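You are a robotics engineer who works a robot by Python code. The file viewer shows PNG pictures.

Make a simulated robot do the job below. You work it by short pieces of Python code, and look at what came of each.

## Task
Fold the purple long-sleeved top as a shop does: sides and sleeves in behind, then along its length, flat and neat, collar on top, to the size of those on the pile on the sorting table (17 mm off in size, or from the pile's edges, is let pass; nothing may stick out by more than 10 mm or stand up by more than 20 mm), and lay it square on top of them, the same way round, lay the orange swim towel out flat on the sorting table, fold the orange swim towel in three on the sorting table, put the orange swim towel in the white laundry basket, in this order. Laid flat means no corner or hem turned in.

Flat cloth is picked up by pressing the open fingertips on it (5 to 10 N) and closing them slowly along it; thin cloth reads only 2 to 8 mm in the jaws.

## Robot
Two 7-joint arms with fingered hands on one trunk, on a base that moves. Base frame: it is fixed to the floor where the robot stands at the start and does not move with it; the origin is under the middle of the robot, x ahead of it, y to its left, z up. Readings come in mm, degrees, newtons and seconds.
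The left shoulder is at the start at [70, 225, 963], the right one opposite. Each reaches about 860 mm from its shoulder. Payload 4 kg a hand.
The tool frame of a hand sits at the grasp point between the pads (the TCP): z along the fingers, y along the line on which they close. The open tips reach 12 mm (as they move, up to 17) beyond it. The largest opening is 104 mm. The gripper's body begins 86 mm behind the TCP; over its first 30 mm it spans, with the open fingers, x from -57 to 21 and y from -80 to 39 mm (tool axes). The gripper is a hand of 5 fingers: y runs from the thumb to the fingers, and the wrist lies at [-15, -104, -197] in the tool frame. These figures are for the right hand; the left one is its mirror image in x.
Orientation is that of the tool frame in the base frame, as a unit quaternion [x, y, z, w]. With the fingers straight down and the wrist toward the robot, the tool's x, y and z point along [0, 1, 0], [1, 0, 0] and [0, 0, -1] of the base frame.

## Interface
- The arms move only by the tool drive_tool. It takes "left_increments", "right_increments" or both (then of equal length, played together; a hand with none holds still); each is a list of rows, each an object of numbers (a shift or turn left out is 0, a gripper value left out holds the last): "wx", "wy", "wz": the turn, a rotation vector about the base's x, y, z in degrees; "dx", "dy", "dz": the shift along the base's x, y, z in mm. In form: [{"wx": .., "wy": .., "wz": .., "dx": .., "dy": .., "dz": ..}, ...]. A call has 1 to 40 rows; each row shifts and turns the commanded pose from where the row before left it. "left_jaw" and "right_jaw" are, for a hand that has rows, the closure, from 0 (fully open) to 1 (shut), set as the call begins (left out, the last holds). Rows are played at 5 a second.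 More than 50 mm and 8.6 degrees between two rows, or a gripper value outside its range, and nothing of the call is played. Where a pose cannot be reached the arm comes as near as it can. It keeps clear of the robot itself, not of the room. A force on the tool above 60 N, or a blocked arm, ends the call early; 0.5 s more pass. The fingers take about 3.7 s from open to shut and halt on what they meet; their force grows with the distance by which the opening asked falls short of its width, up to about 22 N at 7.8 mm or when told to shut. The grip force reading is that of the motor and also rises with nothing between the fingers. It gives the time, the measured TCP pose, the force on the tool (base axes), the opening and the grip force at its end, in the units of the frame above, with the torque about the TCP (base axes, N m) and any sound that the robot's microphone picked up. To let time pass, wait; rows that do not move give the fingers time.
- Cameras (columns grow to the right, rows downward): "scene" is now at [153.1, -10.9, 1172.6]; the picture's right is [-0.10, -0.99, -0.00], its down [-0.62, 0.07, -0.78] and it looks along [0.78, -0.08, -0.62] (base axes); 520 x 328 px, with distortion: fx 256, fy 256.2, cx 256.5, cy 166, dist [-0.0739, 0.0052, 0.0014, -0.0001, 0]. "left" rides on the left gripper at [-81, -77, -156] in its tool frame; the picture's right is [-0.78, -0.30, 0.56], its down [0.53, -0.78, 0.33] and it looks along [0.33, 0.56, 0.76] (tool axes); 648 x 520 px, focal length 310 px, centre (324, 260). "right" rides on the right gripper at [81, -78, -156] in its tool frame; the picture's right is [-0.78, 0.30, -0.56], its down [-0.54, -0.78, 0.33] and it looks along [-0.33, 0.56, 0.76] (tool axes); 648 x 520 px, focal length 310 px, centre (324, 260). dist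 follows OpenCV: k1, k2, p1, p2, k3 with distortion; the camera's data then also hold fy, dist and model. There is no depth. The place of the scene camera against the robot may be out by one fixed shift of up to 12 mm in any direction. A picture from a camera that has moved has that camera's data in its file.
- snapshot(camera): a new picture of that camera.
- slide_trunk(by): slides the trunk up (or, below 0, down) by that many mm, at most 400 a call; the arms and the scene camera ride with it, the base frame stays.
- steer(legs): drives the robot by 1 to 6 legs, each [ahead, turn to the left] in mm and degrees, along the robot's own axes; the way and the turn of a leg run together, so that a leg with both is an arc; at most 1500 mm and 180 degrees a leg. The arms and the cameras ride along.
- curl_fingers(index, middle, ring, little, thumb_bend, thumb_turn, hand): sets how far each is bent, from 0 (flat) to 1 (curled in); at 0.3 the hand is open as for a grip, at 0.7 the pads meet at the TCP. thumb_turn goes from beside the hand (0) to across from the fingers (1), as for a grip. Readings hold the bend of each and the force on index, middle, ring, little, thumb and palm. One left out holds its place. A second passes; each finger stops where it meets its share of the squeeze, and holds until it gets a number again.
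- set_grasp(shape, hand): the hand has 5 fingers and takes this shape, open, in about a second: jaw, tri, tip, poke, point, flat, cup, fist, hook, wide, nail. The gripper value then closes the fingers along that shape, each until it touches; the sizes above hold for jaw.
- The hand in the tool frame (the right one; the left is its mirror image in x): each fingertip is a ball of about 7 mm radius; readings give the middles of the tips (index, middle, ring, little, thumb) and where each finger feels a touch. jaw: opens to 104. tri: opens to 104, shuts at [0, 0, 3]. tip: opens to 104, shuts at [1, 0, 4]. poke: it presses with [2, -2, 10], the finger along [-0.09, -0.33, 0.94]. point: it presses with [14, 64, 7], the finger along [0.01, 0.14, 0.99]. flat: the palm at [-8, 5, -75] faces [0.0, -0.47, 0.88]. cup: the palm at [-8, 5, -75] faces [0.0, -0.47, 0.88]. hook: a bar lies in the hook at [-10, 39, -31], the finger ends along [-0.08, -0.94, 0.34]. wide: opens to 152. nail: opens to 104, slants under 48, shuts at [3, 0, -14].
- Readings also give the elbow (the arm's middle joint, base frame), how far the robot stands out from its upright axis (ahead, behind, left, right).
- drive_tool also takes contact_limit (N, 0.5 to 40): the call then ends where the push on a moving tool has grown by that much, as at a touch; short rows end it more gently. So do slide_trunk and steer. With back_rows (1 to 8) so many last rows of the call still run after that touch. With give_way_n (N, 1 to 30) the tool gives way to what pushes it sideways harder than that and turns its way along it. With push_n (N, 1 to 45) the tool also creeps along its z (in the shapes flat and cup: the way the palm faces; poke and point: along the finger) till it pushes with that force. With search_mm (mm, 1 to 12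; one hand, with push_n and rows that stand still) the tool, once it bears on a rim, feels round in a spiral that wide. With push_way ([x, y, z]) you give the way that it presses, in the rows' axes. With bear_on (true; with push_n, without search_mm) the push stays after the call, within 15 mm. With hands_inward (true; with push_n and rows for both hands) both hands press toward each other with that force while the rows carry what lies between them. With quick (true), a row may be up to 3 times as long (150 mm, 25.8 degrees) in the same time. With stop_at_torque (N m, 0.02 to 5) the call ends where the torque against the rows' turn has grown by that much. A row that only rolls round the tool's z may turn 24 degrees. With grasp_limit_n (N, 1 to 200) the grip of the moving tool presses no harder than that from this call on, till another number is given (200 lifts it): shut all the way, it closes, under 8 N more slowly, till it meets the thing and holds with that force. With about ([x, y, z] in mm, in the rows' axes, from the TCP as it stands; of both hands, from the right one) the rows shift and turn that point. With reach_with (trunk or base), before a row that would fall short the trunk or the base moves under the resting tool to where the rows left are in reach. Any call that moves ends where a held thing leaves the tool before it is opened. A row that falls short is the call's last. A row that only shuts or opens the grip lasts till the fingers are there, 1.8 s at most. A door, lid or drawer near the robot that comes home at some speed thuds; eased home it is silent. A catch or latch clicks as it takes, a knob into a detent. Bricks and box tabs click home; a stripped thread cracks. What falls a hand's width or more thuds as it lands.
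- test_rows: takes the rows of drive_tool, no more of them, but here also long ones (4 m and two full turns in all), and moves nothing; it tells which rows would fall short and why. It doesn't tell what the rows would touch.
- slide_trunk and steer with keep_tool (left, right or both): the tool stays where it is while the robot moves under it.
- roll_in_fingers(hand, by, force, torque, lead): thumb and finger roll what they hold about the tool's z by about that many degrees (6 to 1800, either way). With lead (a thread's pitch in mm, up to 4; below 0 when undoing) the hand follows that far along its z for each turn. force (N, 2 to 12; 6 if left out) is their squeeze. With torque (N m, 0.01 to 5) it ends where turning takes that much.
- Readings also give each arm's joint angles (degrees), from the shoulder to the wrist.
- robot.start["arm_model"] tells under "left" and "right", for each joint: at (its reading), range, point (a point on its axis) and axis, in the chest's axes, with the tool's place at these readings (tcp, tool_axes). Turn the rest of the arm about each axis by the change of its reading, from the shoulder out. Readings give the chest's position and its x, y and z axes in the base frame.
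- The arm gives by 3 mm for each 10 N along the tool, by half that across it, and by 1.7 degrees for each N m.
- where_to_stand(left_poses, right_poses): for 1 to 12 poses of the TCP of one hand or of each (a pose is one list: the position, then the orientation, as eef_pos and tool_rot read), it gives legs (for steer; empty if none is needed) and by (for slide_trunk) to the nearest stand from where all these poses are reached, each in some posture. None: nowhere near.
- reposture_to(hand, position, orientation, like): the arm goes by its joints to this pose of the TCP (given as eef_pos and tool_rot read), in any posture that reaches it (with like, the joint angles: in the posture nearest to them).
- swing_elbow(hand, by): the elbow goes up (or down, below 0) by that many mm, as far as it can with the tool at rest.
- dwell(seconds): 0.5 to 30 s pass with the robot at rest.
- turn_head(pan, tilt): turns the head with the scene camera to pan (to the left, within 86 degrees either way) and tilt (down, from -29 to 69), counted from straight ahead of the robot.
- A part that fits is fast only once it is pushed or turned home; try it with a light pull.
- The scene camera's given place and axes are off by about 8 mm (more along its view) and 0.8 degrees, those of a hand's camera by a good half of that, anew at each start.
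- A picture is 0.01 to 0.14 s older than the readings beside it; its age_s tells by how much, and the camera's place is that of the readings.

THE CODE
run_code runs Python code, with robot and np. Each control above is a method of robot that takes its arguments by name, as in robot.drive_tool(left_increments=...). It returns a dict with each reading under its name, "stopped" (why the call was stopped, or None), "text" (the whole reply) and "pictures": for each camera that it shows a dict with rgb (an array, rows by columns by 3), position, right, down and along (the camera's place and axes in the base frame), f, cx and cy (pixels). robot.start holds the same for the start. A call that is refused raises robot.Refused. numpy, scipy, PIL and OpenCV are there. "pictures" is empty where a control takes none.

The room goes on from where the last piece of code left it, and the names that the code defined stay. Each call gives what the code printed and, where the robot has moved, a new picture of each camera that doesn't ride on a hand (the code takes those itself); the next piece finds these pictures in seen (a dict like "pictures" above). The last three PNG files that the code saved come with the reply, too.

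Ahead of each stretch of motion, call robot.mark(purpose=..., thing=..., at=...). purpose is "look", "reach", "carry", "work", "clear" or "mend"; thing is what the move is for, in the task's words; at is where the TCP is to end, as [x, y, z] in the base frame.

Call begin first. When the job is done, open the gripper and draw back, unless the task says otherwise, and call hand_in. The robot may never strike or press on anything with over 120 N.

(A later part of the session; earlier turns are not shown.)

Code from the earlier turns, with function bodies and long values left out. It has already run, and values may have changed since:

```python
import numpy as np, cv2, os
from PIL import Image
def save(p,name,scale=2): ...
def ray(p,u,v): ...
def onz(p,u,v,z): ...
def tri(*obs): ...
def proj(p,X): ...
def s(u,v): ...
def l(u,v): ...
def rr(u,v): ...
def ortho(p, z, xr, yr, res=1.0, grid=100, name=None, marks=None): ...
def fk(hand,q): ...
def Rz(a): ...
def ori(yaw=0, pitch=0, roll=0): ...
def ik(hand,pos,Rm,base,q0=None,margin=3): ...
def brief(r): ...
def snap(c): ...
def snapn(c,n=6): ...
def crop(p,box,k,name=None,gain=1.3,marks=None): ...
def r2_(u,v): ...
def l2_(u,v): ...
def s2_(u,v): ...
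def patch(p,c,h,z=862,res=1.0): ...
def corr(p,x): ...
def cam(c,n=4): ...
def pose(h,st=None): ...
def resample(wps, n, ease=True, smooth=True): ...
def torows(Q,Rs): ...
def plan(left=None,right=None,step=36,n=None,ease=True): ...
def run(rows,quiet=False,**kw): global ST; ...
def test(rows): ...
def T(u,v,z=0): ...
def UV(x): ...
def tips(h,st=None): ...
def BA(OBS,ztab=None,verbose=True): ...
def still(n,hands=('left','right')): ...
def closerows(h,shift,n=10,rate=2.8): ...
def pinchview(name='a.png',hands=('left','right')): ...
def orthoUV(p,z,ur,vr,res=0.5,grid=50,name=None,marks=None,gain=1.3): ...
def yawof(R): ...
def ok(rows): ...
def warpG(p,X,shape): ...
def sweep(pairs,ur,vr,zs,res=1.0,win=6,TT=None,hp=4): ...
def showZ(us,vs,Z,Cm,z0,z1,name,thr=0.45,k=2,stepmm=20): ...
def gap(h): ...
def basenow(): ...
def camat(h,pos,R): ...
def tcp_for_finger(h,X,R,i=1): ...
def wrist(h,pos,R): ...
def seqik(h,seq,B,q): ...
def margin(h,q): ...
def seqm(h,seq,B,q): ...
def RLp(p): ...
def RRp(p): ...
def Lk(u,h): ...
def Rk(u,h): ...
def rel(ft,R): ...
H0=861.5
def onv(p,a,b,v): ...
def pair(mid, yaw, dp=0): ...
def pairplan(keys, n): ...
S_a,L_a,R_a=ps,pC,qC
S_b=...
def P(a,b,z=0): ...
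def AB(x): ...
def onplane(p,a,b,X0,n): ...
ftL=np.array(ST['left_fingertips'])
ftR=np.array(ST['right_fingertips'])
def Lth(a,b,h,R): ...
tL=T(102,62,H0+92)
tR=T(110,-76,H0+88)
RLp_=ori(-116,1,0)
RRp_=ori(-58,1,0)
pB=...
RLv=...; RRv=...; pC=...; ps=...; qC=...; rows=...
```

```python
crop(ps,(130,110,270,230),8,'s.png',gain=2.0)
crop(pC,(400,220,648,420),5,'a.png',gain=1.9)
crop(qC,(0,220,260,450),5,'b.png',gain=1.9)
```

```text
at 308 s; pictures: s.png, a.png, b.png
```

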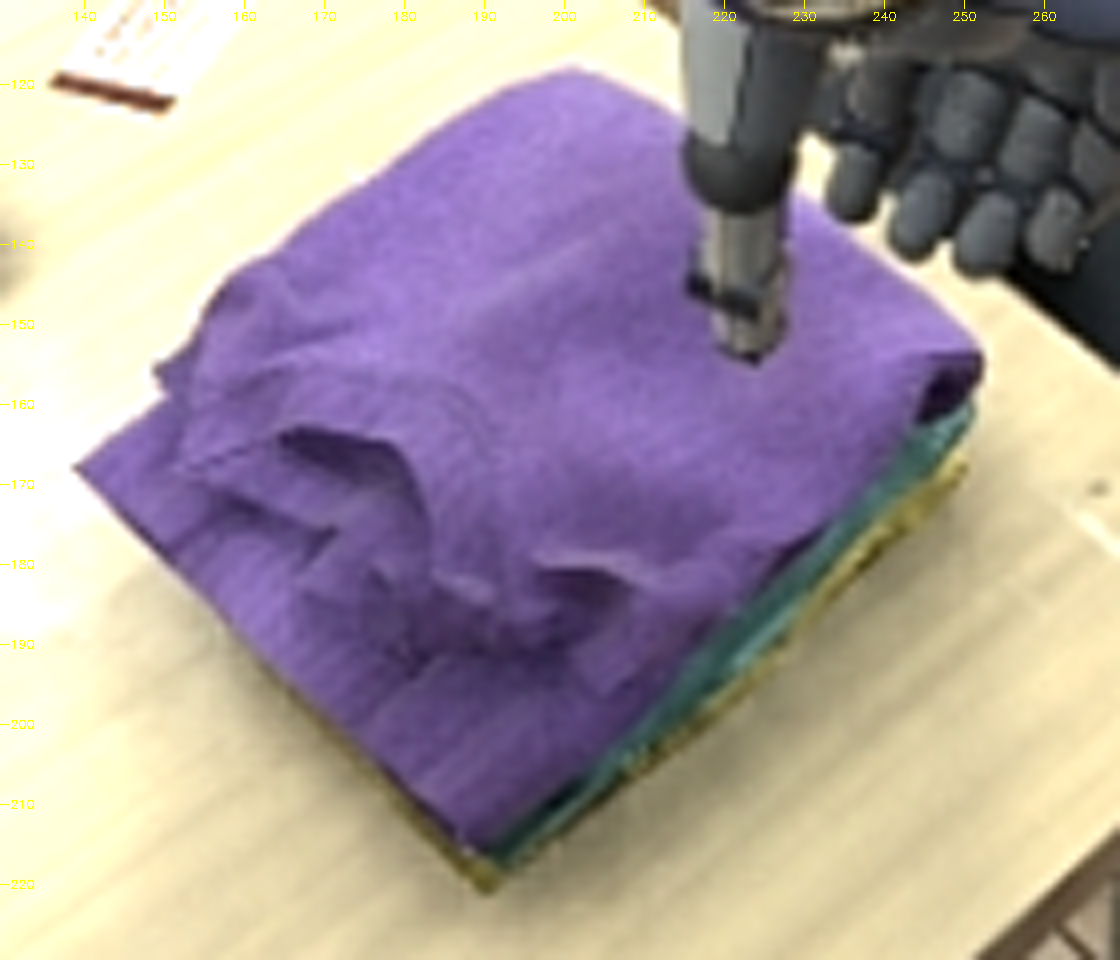

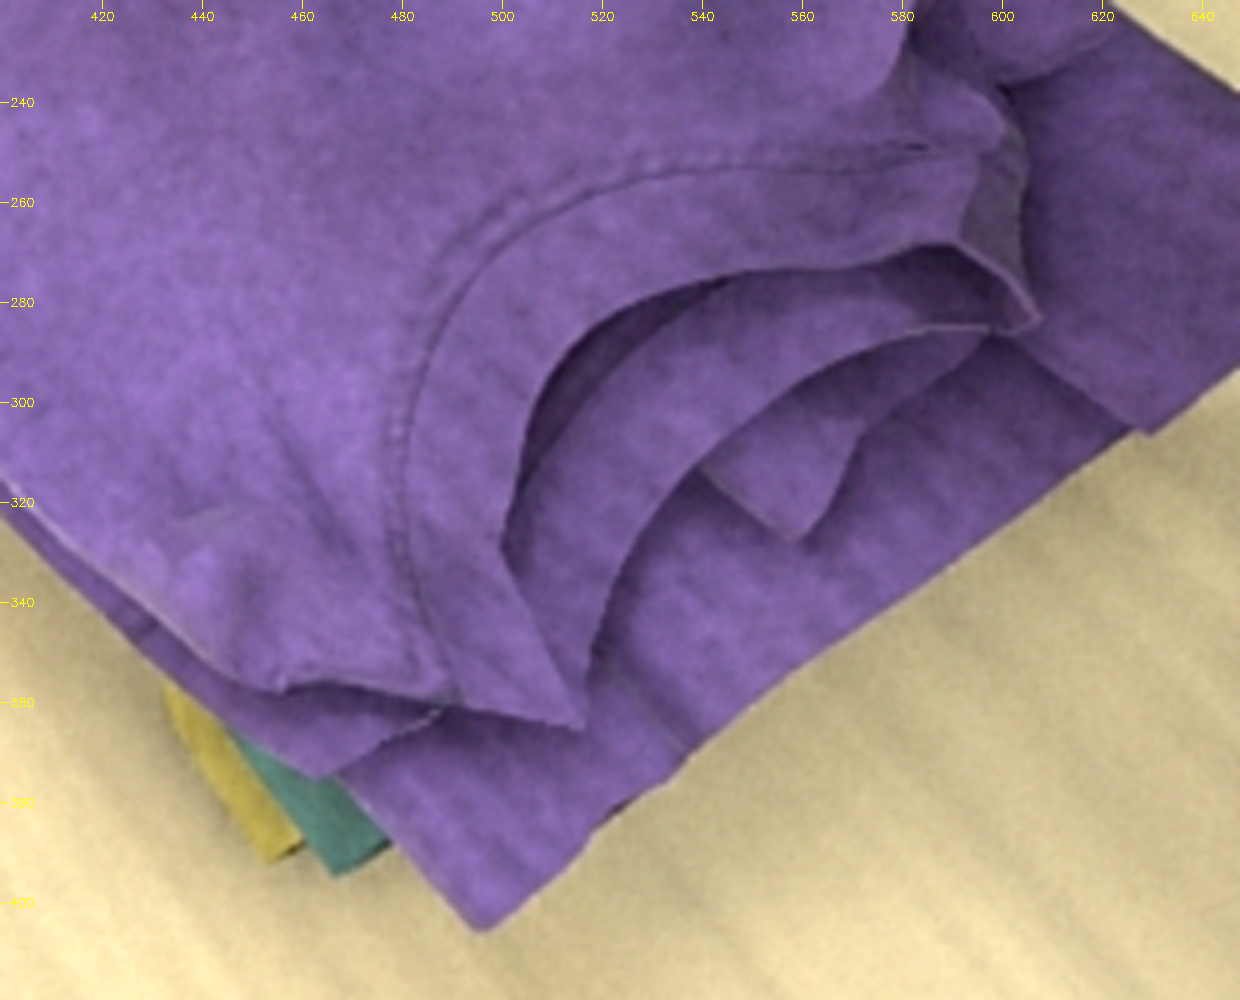

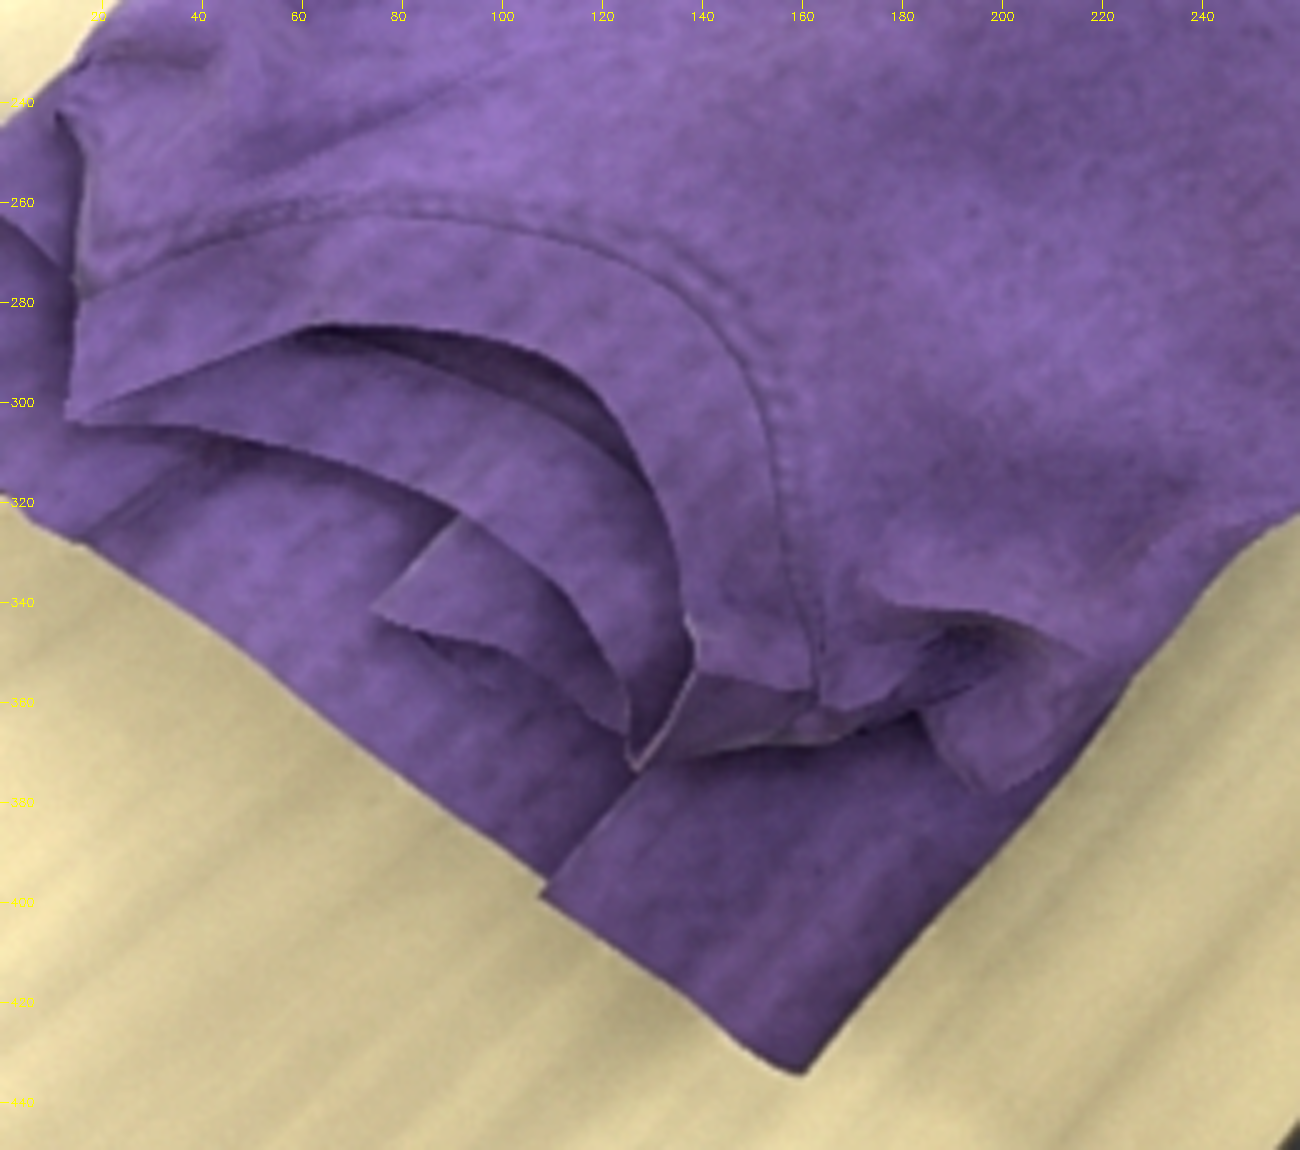

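```python
def rep(nm,*o):
    X,e=tri(*o); print(nm,UV(X).round(),(X[2]-H0).round(),e)
rep('purple far hem',(pC,496,406),(ps,139,167.5))
rep('purple flap inner',(pC,629,306),(qC,108,398))
rep('purple near hem',(qC,159,434),(ps,189,215.5))
rep('far tip',(pC,516,365),(qC,13,303)); rep('near tip',(pC,607,284),(qC,127,373)); rep('cuff',(pC,558,328),(qC,74,341))
rep('far cuff corner',(pC,463,375),(ps,149,156))
crop(S_a,(135,150,215,230),10,'s.png',gain=2.0)
crop(pB,(360,340,480,440),8,'a.png',gain=2.0)
crop(L_a,(190,340,350,450),6,'b.png',gain=2.0)
```

```text
purple far hem [ 6. 83.] 61.0 [1.8, 1.8]
purple flap inner [  7. -46.] 62.0 [0.1, 0.1]
purple near hem [  8. -97.] 56.0 [2.7, 2.7]
far tip [22. 49.] 75.0 [0.1, 0.1]
near tip [ 29. -44.] 74.0 [0.1, 0.1]
cuff [23.  3.] 64.0 [0.0, 0.0]
far cuff corner [40. 87.] 69.0 [2.0, 2.0]
at 308 s; pictures: s.png, a.png, b.png
```

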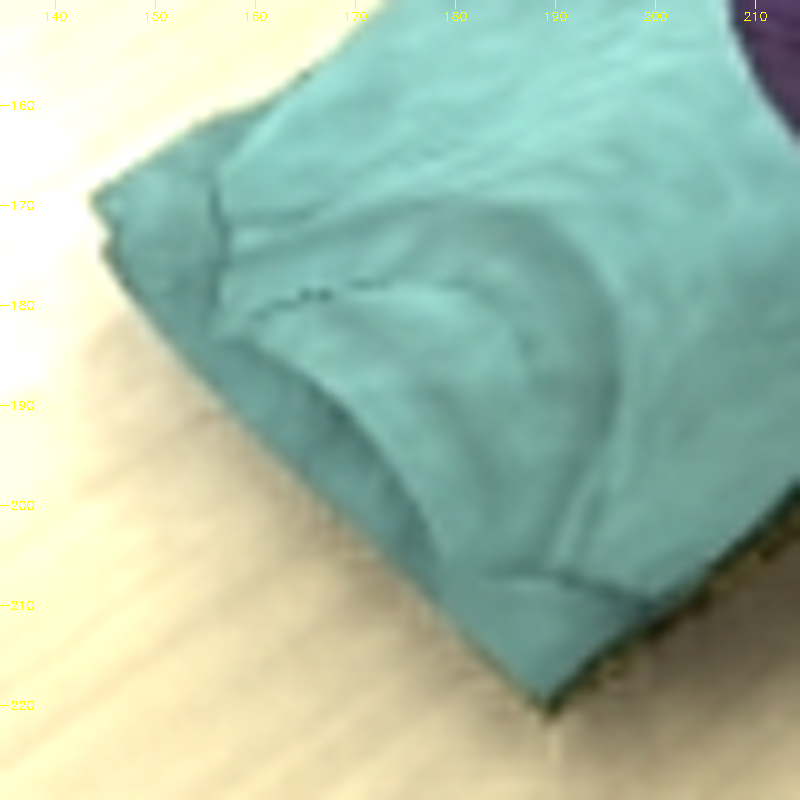

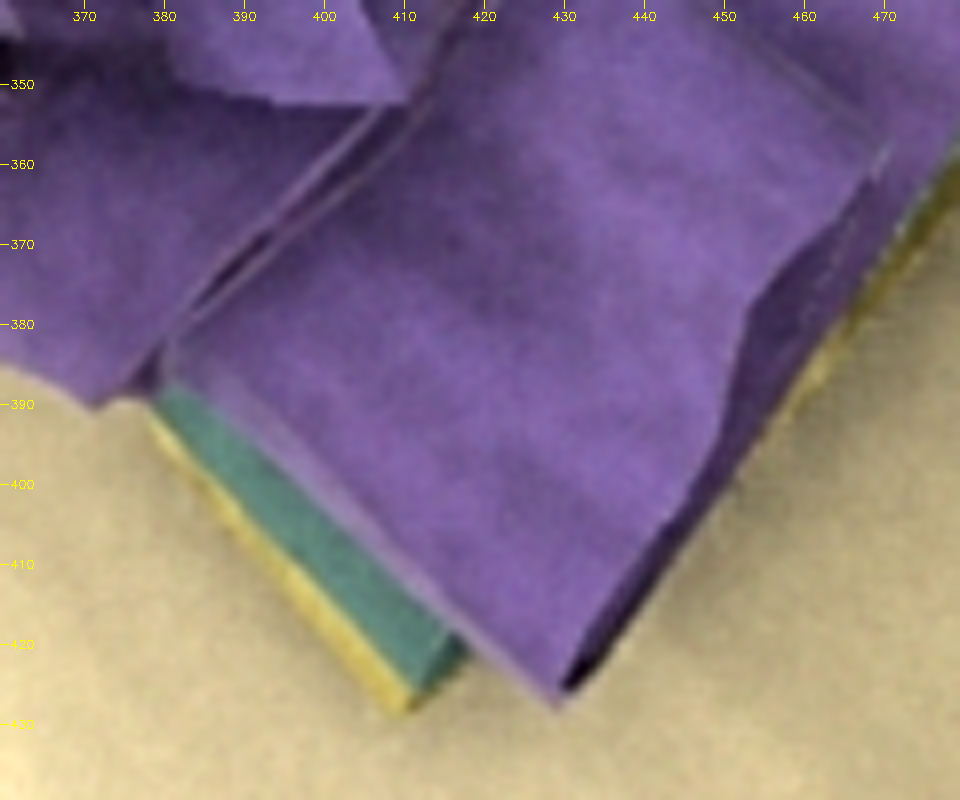

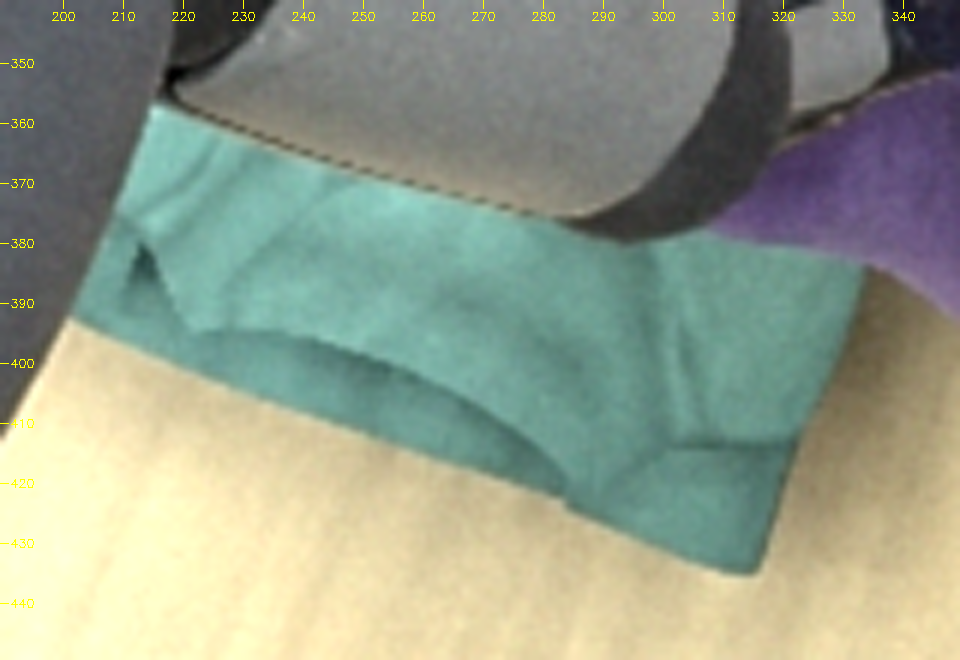

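```python
rep('teal far now',(pC,467,395),(pB,412,426))
rep('olive far now',(pC,454,392),(pB,410,429))
rep('teal near before',(S_a,189.3,221),(L_a,315,435))
for z in (880,885,890,895): print(z,'teal far before',UV(onz(S_a,143.7,169,z)).round(),'teal near now',UV(onz(ps,191,218,z)).round(),'teal near before',UV(onz(S_a,189.3,221,z)).round())
print('olive near now',UV(onz(ps,190.3,221,866)).round())
Image.fromarray(np.hstack([crop(S_b,(170,140,265,230),8,gain=2.0),crop(ps,(170,140,265,230),8,gain=2.0)])).save('s.png')
```

```text
teal far now [19. 99.] 30.0 [0.4, 0.4]
olive far now [ 25. 109.] 4.0 [0.4, 0.4]
teal near before [  6. -91.] 26.0 [2.1, 2.1]
880 teal far before [ 19. 108.] teal near now [ 15. -86.] teal near before [  8. -89.]
885 teal far before [ 19. 103.] teal near now [ 14. -89.] teal near before [  8. -92.]
890 teal far before [18. 99.] teal near now [ 14. -92.] teal near before [  7. -94.]
895 teal far before [17. 94.] teal near now [ 13. -94.] teal near before [  6. -97.]
olive near now [ 11. -84.]
at 308 s; pictures: s.png
```

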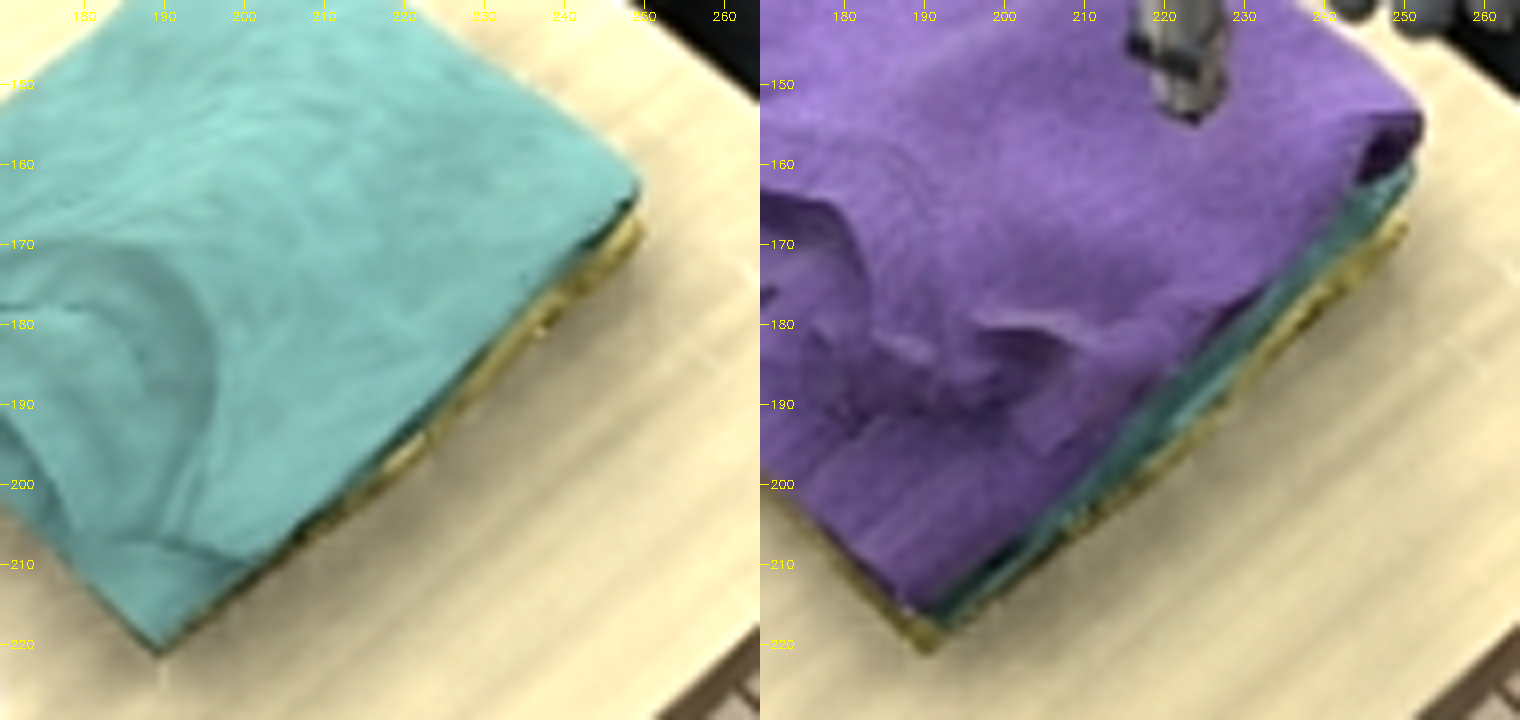

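```python
RLq=ori(-82,0,-7); RRq=ori(-92,0,7)
jq=0.55
def Lq(a,b,h): return (T(a,b,H0+h+3),RLq)
def Rq(a,b,h): return (T(a,b,H0+h+3),RRq)
ft=np.array([[6,30,4.5],[-11,30,5],[-28,31,0],[-42,33,-12],[0,-31,3]])
print(rel(ft,RRq).round(1).tolist()); print(rel(ft*[-1,1,1],RLq).round(1).tolist())
print(np.linalg.norm(camat('left',*Lq(160,99,61))['position']-camat('right',*Rq(160,-89,61))['position']))
robot.mark(purpose='work',thing='purple long-sleeved top',at=Rq(160,-89,61)[0].tolist())
r1=plan(left=[Lq(155,122,110),Lq(160,120,62)],right=[Rq(155,-122,110),Rq(160,-120,62)],n=7)
if ok(r1):
    run(r1,left_jaw=jq,right_jaw=jq,quiet=True)
    r2=plan(left=[Lq(160,99,62)],right=[Rq(160,-88,62)],n=6)
    if ok(r2): run(r2,contact_limit=7)
    pB=cam('left'); qB=cam('right'); ps=cam('scene',4)
    Image.fromarray(np.hstack([np.clip(x['rgb']*1.5,0,255).astype(np.uint8) for x in (pB,qB)])).save('a.png')
    Image.fromarray(np.hstack([orthoUV(x,935,(-20,250),(-130,130),res=0.45,grid=25,gain=1.7) for x in (pB,qB)])).save('c.png')
    for h in ('left','right'): print(UV(tips(h)).round().tolist(),(tips(h)[:,2]-H0).round().tolist())
```

```text
[[30.5, 3.9, -3.7], [29.0, -12.9, -6.3], [28.5, -30.4, -3.4], [29.1, -45.9, 6.8], [-30.9, 3.1, -3.0]]
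[[30.5, -3.9, -3.7], [29.0, 12.9, -6.3], [28.5, 30.4, -3.4], [29.1, 45.9, 6.8], [-30.9, -3.1, -3.0]]
52.10163673654085
t 312.7 stop None base [274.1, -749.7, -45.3] chest [273.7, -747.5, 1203.0]
  left [  834.8 -1034.6   925.8] [0.996, 0.069, -0.058, 0.004] F [-0.2 -1.8  0.4] w 46.8 gf 0.1 ff [0.0, 0.0, 0.0, 0.0, 0.0, 0.1] q [71, 50, -77, 90, 83, -51, 2]
  right [  647.6 -1044.5   926.7] [0.998, -0.018, 0.06, -0.002] F [ 0.7 -0.2  1.6] w 46.4 gf 0.0 ff [0.1, 0.1, 0.0, 0.0, 0.1, 0.0] q [91, -2, -105, 96, 64, -102, 148]
[[190.0, 96.0], [190.0, 112.0], [189.0, 130.0], [188.0, 146.0], [130.0, 97.0]] [62.0, 59.0, 62.0, 71.0, 61.0]
[[190.0, -84.0], [190.0, -102.0], [188.0, -117.0], [188.0, -135.0], [128.0, -85.0]] [62.0, 60.0, 61.0, 72.0, 63.0]
at 313 s; pictures: scene, a.png, c.png
```

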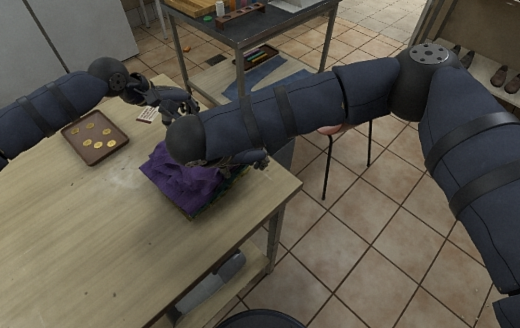

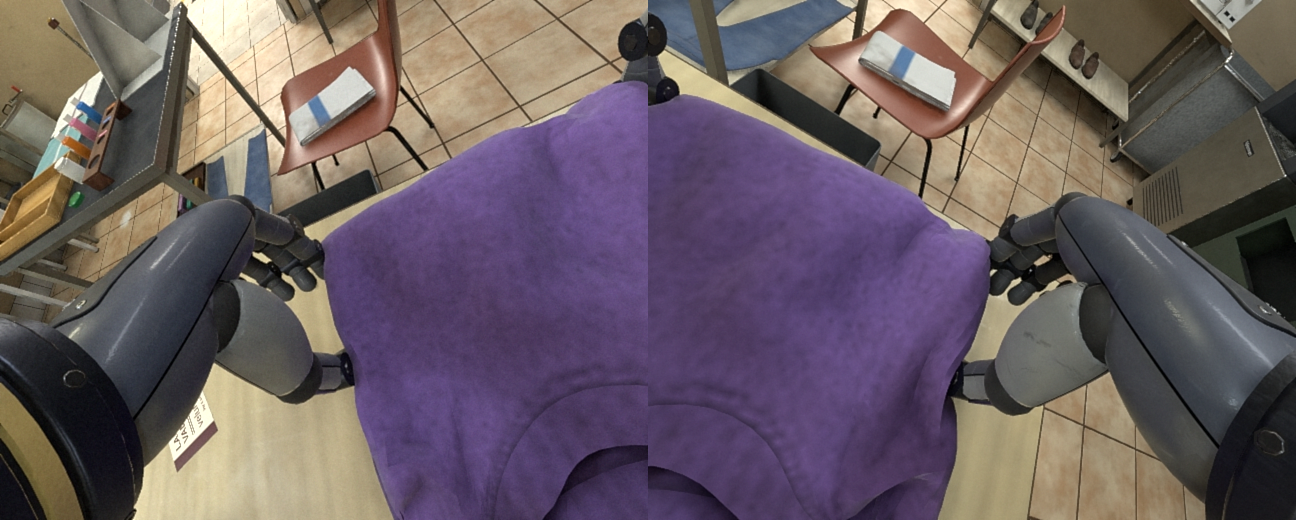

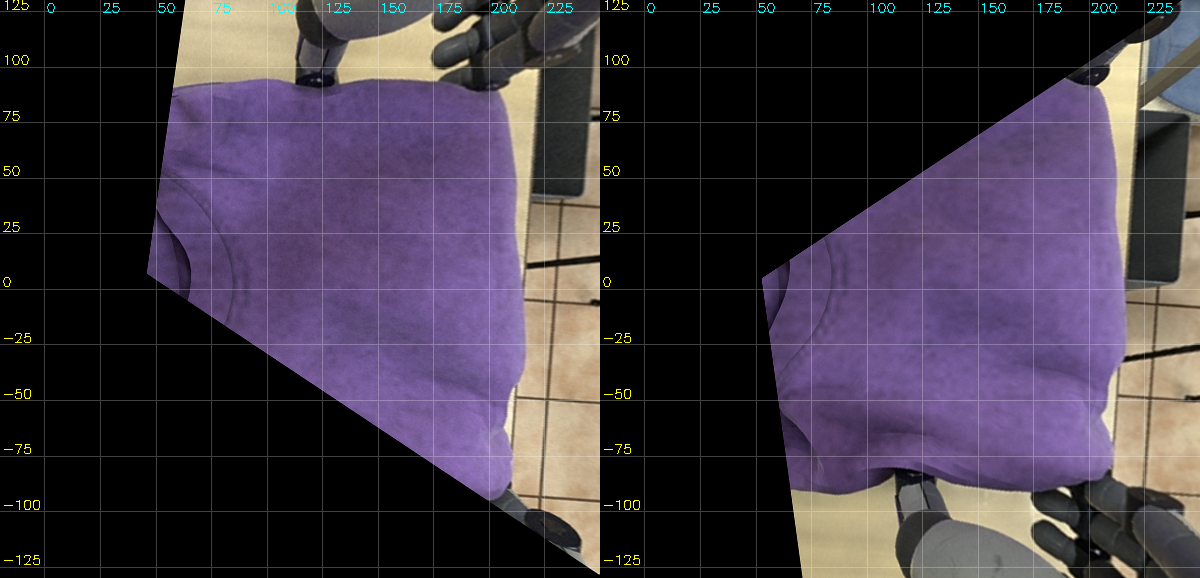

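```python
r1=plan(left=[Lq(158,116,63),Lq(120,120,64),Lq(86,117,64)],right=[Rq(158,-114,63),Rq(120,-120,63),Rq(72,-116,62)],n=8)
r_ok=ok(r1)
if r_ok:
    run(r1,quiet=True)
    r2=plan(left=[Lq(84,98,64)],right=[Rq(70,-91,62)],n=6)
    if ok(r2): run(r2,contact_limit=7)
    robot.mark(purpose='clear',thing='purple long-sleeved top',at=T(130,-115,H0+195).tolist())
    rows=plan(left=[Lq(84,118,66),(T(100,122,H0+130),ori(-90,-5,-7)),(T(140,120,H0+200),RLv)],right=[Rq(70,-114,64),(T(95,-120,H0+130),ori(-84,-5,7)),(T(145,-115,H0+200),RRv)],n=10)
    if ok(rows): run(rows)
    ps=cam('scene',6); pC=cam('left',6); qC=cam('right',6)
    Image.fromarray(np.hstack([np.clip(x['rgb']*1.3,0,255).astype(np.uint8) for x in (pC,qC)])).save('a.png')
    us,vs,Z,Cm=sweep([(pC,qC)],(-20,250),(-125,125),np.arange(900,985,1.0),win=4)
    showZ(us,vs,Z,Cm,911.5,966.5,'c.png',thr=0.35,k=4,stepmm=12)
    Image.fromarray(np.hstack([orthoUV(x,930,(-30,250),(-130,130),res=0.45,grid=25,gain=1.6) for x in (pC,qC)])).save('b.png')
    print([np.r_[UV(x['position']),x['position'][2]-H0].round() for x in (pC,qC,ps)])
```

```text
t 316.8 stop None base [274.1, -749.7, -45.3] chest [273.6, -747.4, 1205.2]
  left [ 829.  -958.7  928.8] [0.995, 0.071, -0.064, 0.004] F [-0.7 -2.3  3. ] w 46.8 gf 0.0 ff [0.1, 0.1, 0.0, 0.1, 0.1, 0.0] q [67, 63, -75, 102, 86, -50, 0]
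  right [ 639.5 -954.1  926.4] [0.998, -0.019, 0.063, 0.001] F [0.9 1.6 0.5] w 46.2 gf 0.1 ff [0.0, 0.0, 0.0, 0.1, 0.0, 0.0] q [82, -12, -99, 95, 59, -115, 154]
t 319.3 stop None base [274.1, -749.7, -45.3] chest [273.5, -747.7, 1206.1]
  left [  854.3 -1013.8  1061.5] [0.989, -0.079, -0.054, -0.109] F [-1.7 -1.  -1.3] w 46.8 gf 0.1 ff [0.1, 0.1, 0.0, 0.0, 0.0, 0.0] q [88, 43, -73, 74, 100, -83, -20]
  right [  620.  -1030.9  1062.1] [0.983, 0.131, 0.054, -0.115] F [ 0.8  1.  -0.7] w 46.2 gf 0.1 ff [0.0, 0.0, 0.0, 0.0, 0.0, 0.0] q [103, 12, -90, 109, 78, -97, 128]
[array([ 84.,  73., 382.]), array([ 91., -67., 375.]), array([ -61., -354.,  538.])]
at 319 s; pictures: scene, a.png, c.png, b.png
```

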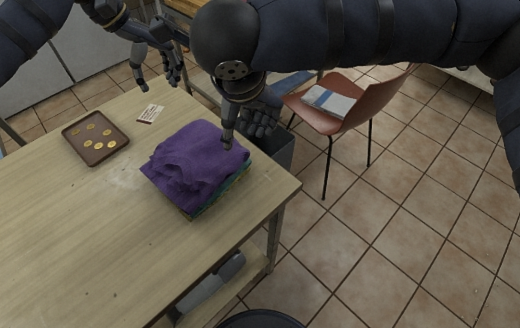

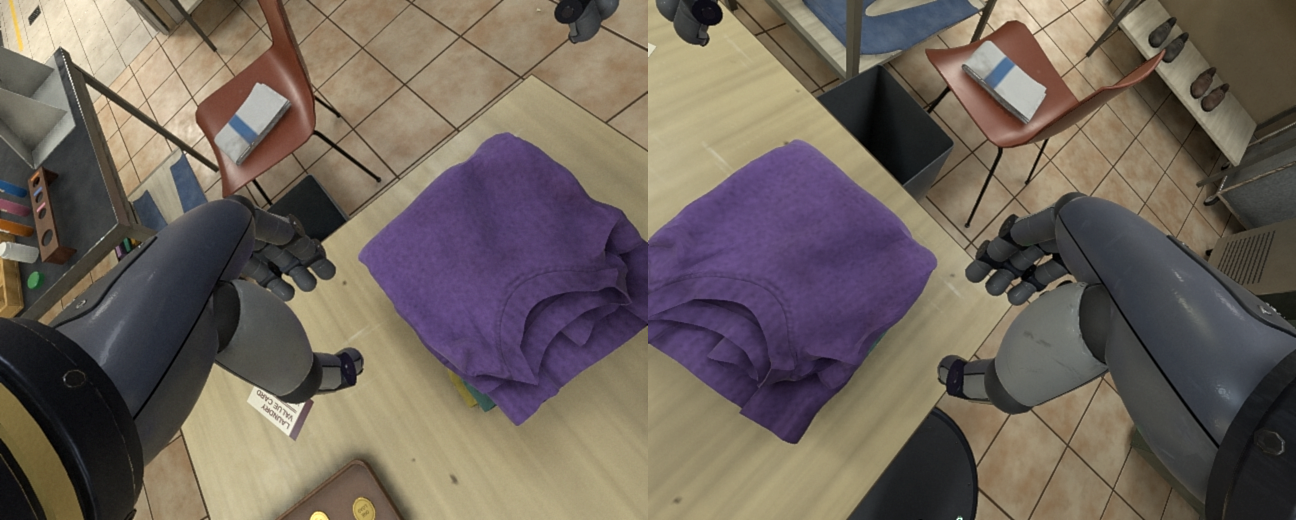

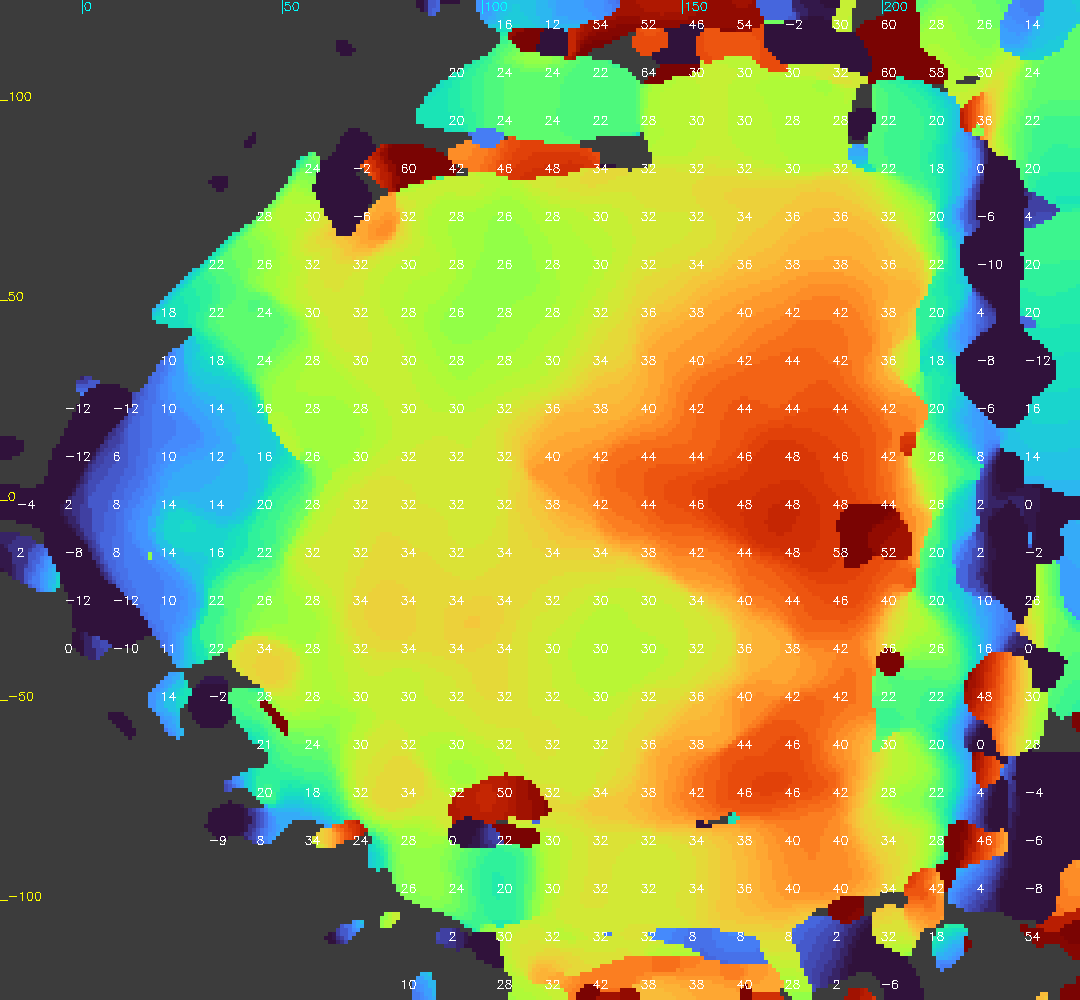

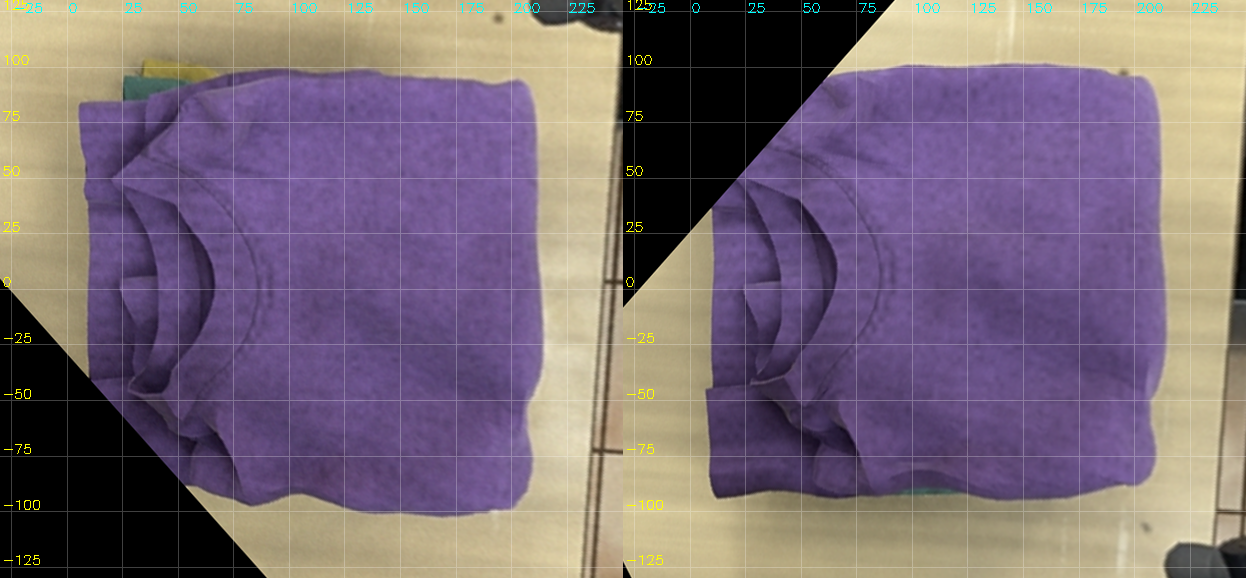

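```python
robot.mark(purpose='work',thing='purple long-sleeved top',at=T(165,-30,H0+40).tolist())
Rf=ori(3,26,0); palm=np.array([-8,5,-75.])
def Pf(a,b,h): return (T(a,b,H0+h)-Rf@palm,Rf)
print(Pf(170,-80,85)[0],wrist('right',*Pf(170,-80,85)))
rows=plan(left=[([850,-800,1075],ori(-45,0,0))],right=[(T(160,-95,H0+190),ori(-35,8,4)),Pf(170,-82,215)],n=14)
if ok(rows):
    run(rows,quiet=True)
    ST=robot.set_grasp(shape='flat',hand='right'); brief(ST)
    print(UV(tips('right')).round().tolist(),(tips('right')[:,2]-H0).round().tolist())
    ps=cam('scene',3); crop(ps,(120,60,340,260),5,'s.png',gain=1.8)
    pB=cam('left'); save(pB,'l.png',1)
```

```text
[  683.9 -1044.5   876.9] [  505.1 -1068.9  1008.4]
t 323.5 stop None base [274.1, -749.7, -45.3] chest [273.6, -747.4, 1207.7]
  left [ 849.9 -799.9 1075.2] [0.925, 0.379, -0.004, 0.0] F [-1.2 -3.3 -0.4] w 46.8 gf 0.0 ff [0.0, 0.0, 0.0, 0.0, 0.0, 0.0] q [83, 91, -70, 127, 76, -71, 38]
  right [  682.3 -1044.3  1006.8] [0.671, 0.707, 0.161, 0.156] F [0.9 0.7 3. ] w 96.0 gf 0.0 ff [0.0, 0.0, 0.1, 0.1, 0.0, 0.1] q [93, 28, -107, 118, 20, -41, 81]
[[151.0, 20.0], [172.0, 30.0], [194.0, 22.0], [215.0, -3.0], [117.0, -25.0]] [203.0, 201.0, 203.0, 205.0, 213.0]
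at 323 s; pictures: scene, s.png, l.png
```

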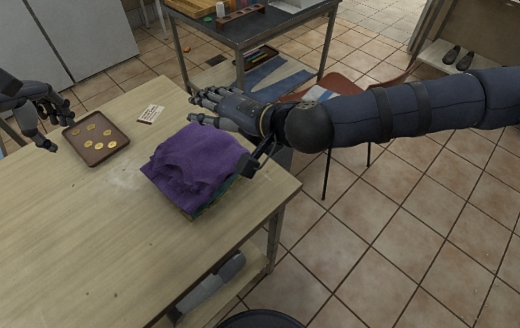

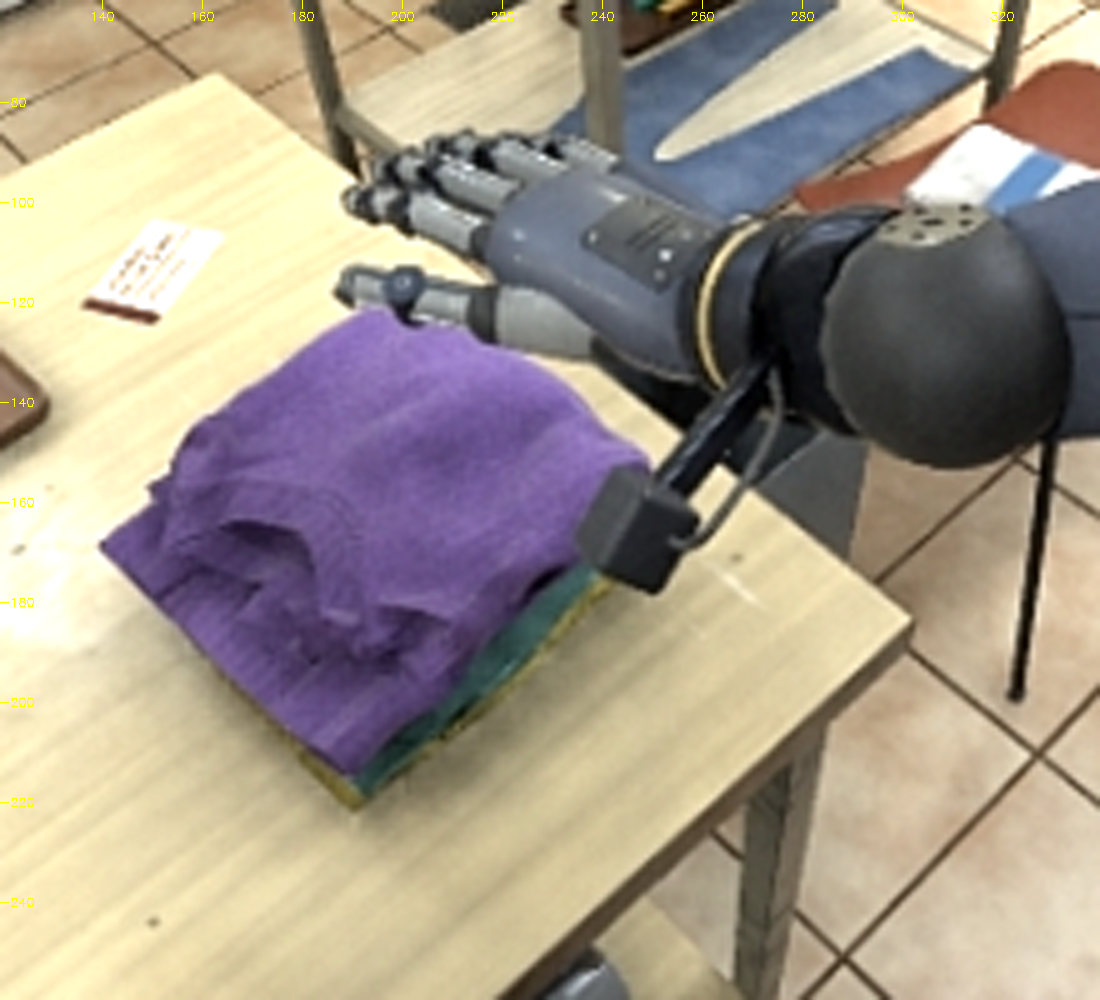

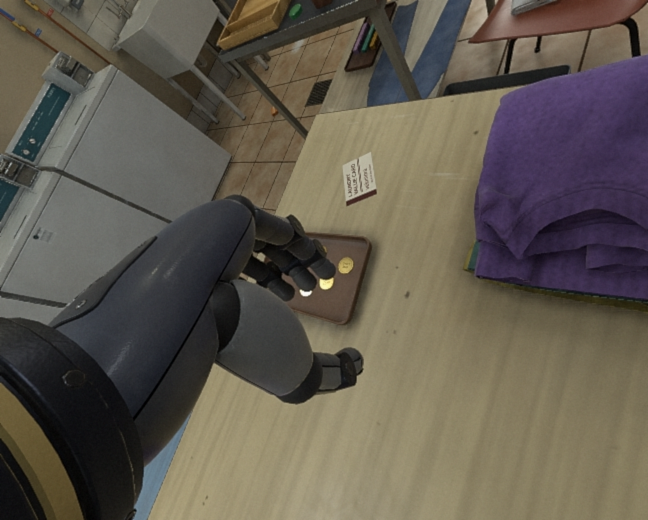

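```python
Rf=ori(3,33,0)
r1=plan(right=[Pf(164,-66,112)],n=5)
if ok(r1):
    run(r1,quiet=True)
    print(UV(tips('right')).round().tolist(),(tips('right')[:,2]-H0).round().tolist())
    r2=plan(right=[Pf(164,-66,68)],n=8,ease=False)
    if ok(r2):
        run(r2,contact_limit=12)
        print((tips('right')[:,2]-H0).round().tolist())
        pB=cam('left'); crop(pB,(420,20,648,340),3,'l.png',gain=1.6)
        robot.mark(purpose='clear',thing='purple long-sleeved top',at=[620,-1030,1070])
        rows=plan(right=[Pf(164,-66,135),(T(150,-110,H0+190),ori(-25,10,4)),(T(145,-115,H0+200),ori(-50,-5,6))],n=12)
        if ok(rows):
            run(rows,quiet=True)
            ST=robot.set_grasp(shape='jaw',hand='right'); brief(ST)
    ps=cam('scene',6); pC=cam('left',6); qC=cam('right',6)
    Image.fromarray(np.hstack([np.clip(x['rgb']*1.3,0,255).astype(np.uint8) for x in (pC,qC)])).save('a.png')
    us,vs,Z,Cm=sweep([(pC,qC)],(-20,250),(-125,125),np.arange(900,985,1.0),win=5)
    showZ(us,vs,Z,Cm,911.5,966.5,'c.png',thr=0.3,k=4,stepmm=12)
```

```text
[[144.0, 37.0], [166.0, 48.0], [189.0, 39.0], [211.0, 15.0], [114.0, -7.0]] [119.0, 121.0, 119.0, 118.0, 116.0]
t 327.4 stop None base [274.1, -749.7, -45.3] chest [273.2, -747.2, 1206.3]
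  left [ 849.5 -799.7 1075.3] [0.925, 0.379, -0.004, 0.0] F [-1.  -2.6 -0.2] w 46.8 gf 0.1 ff [0.1, 0.0, 0.1, 0.0, 0.0, 0.0] q [84, 91, -70, 127, 76, -71, 38]
  right [  706.  -1037.3   866.4] [0.66, 0.694, 0.21, 0.196] F [ 1.8 -0.6  6.5] w 0.0 gf 0.0 ff [0.1, 0.0, 0.0, 0.1, 0.0, 0.1] q [64, 25, -102, 102, -18, -34, 90]
[79.0, 80.0, 79.0, 77.0, 76.0]
t 331.5 stop None base [274.1, -749.7, -45.3] chest [273.7, -747.4, 1206.9]
  left [ 849.9 -799.9 1075.2] [0.925, 0.379, -0.004, 0.0] F [-1.7 -2.4  0. ] w 46.8 gf 0.0 ff [0.0, 0.0, 0.1, 0.0, 0.1, 0.0] q [84, 91, -70, 127, 76, -71, 38]
  right [  619.5 -1031.3  1059.6] [0.938, 0.34, 0.031, -0.059] F [0.5 0.3 1. ] w 100.0 gf 0.1 ff [0.0, 0.1, 0.0, 0.0, 0.0, 0.0] q [100, 15, -89, 115, 68, -93, 106]
at 332 s; pictures: scene, l.png, a.png, c.png
```

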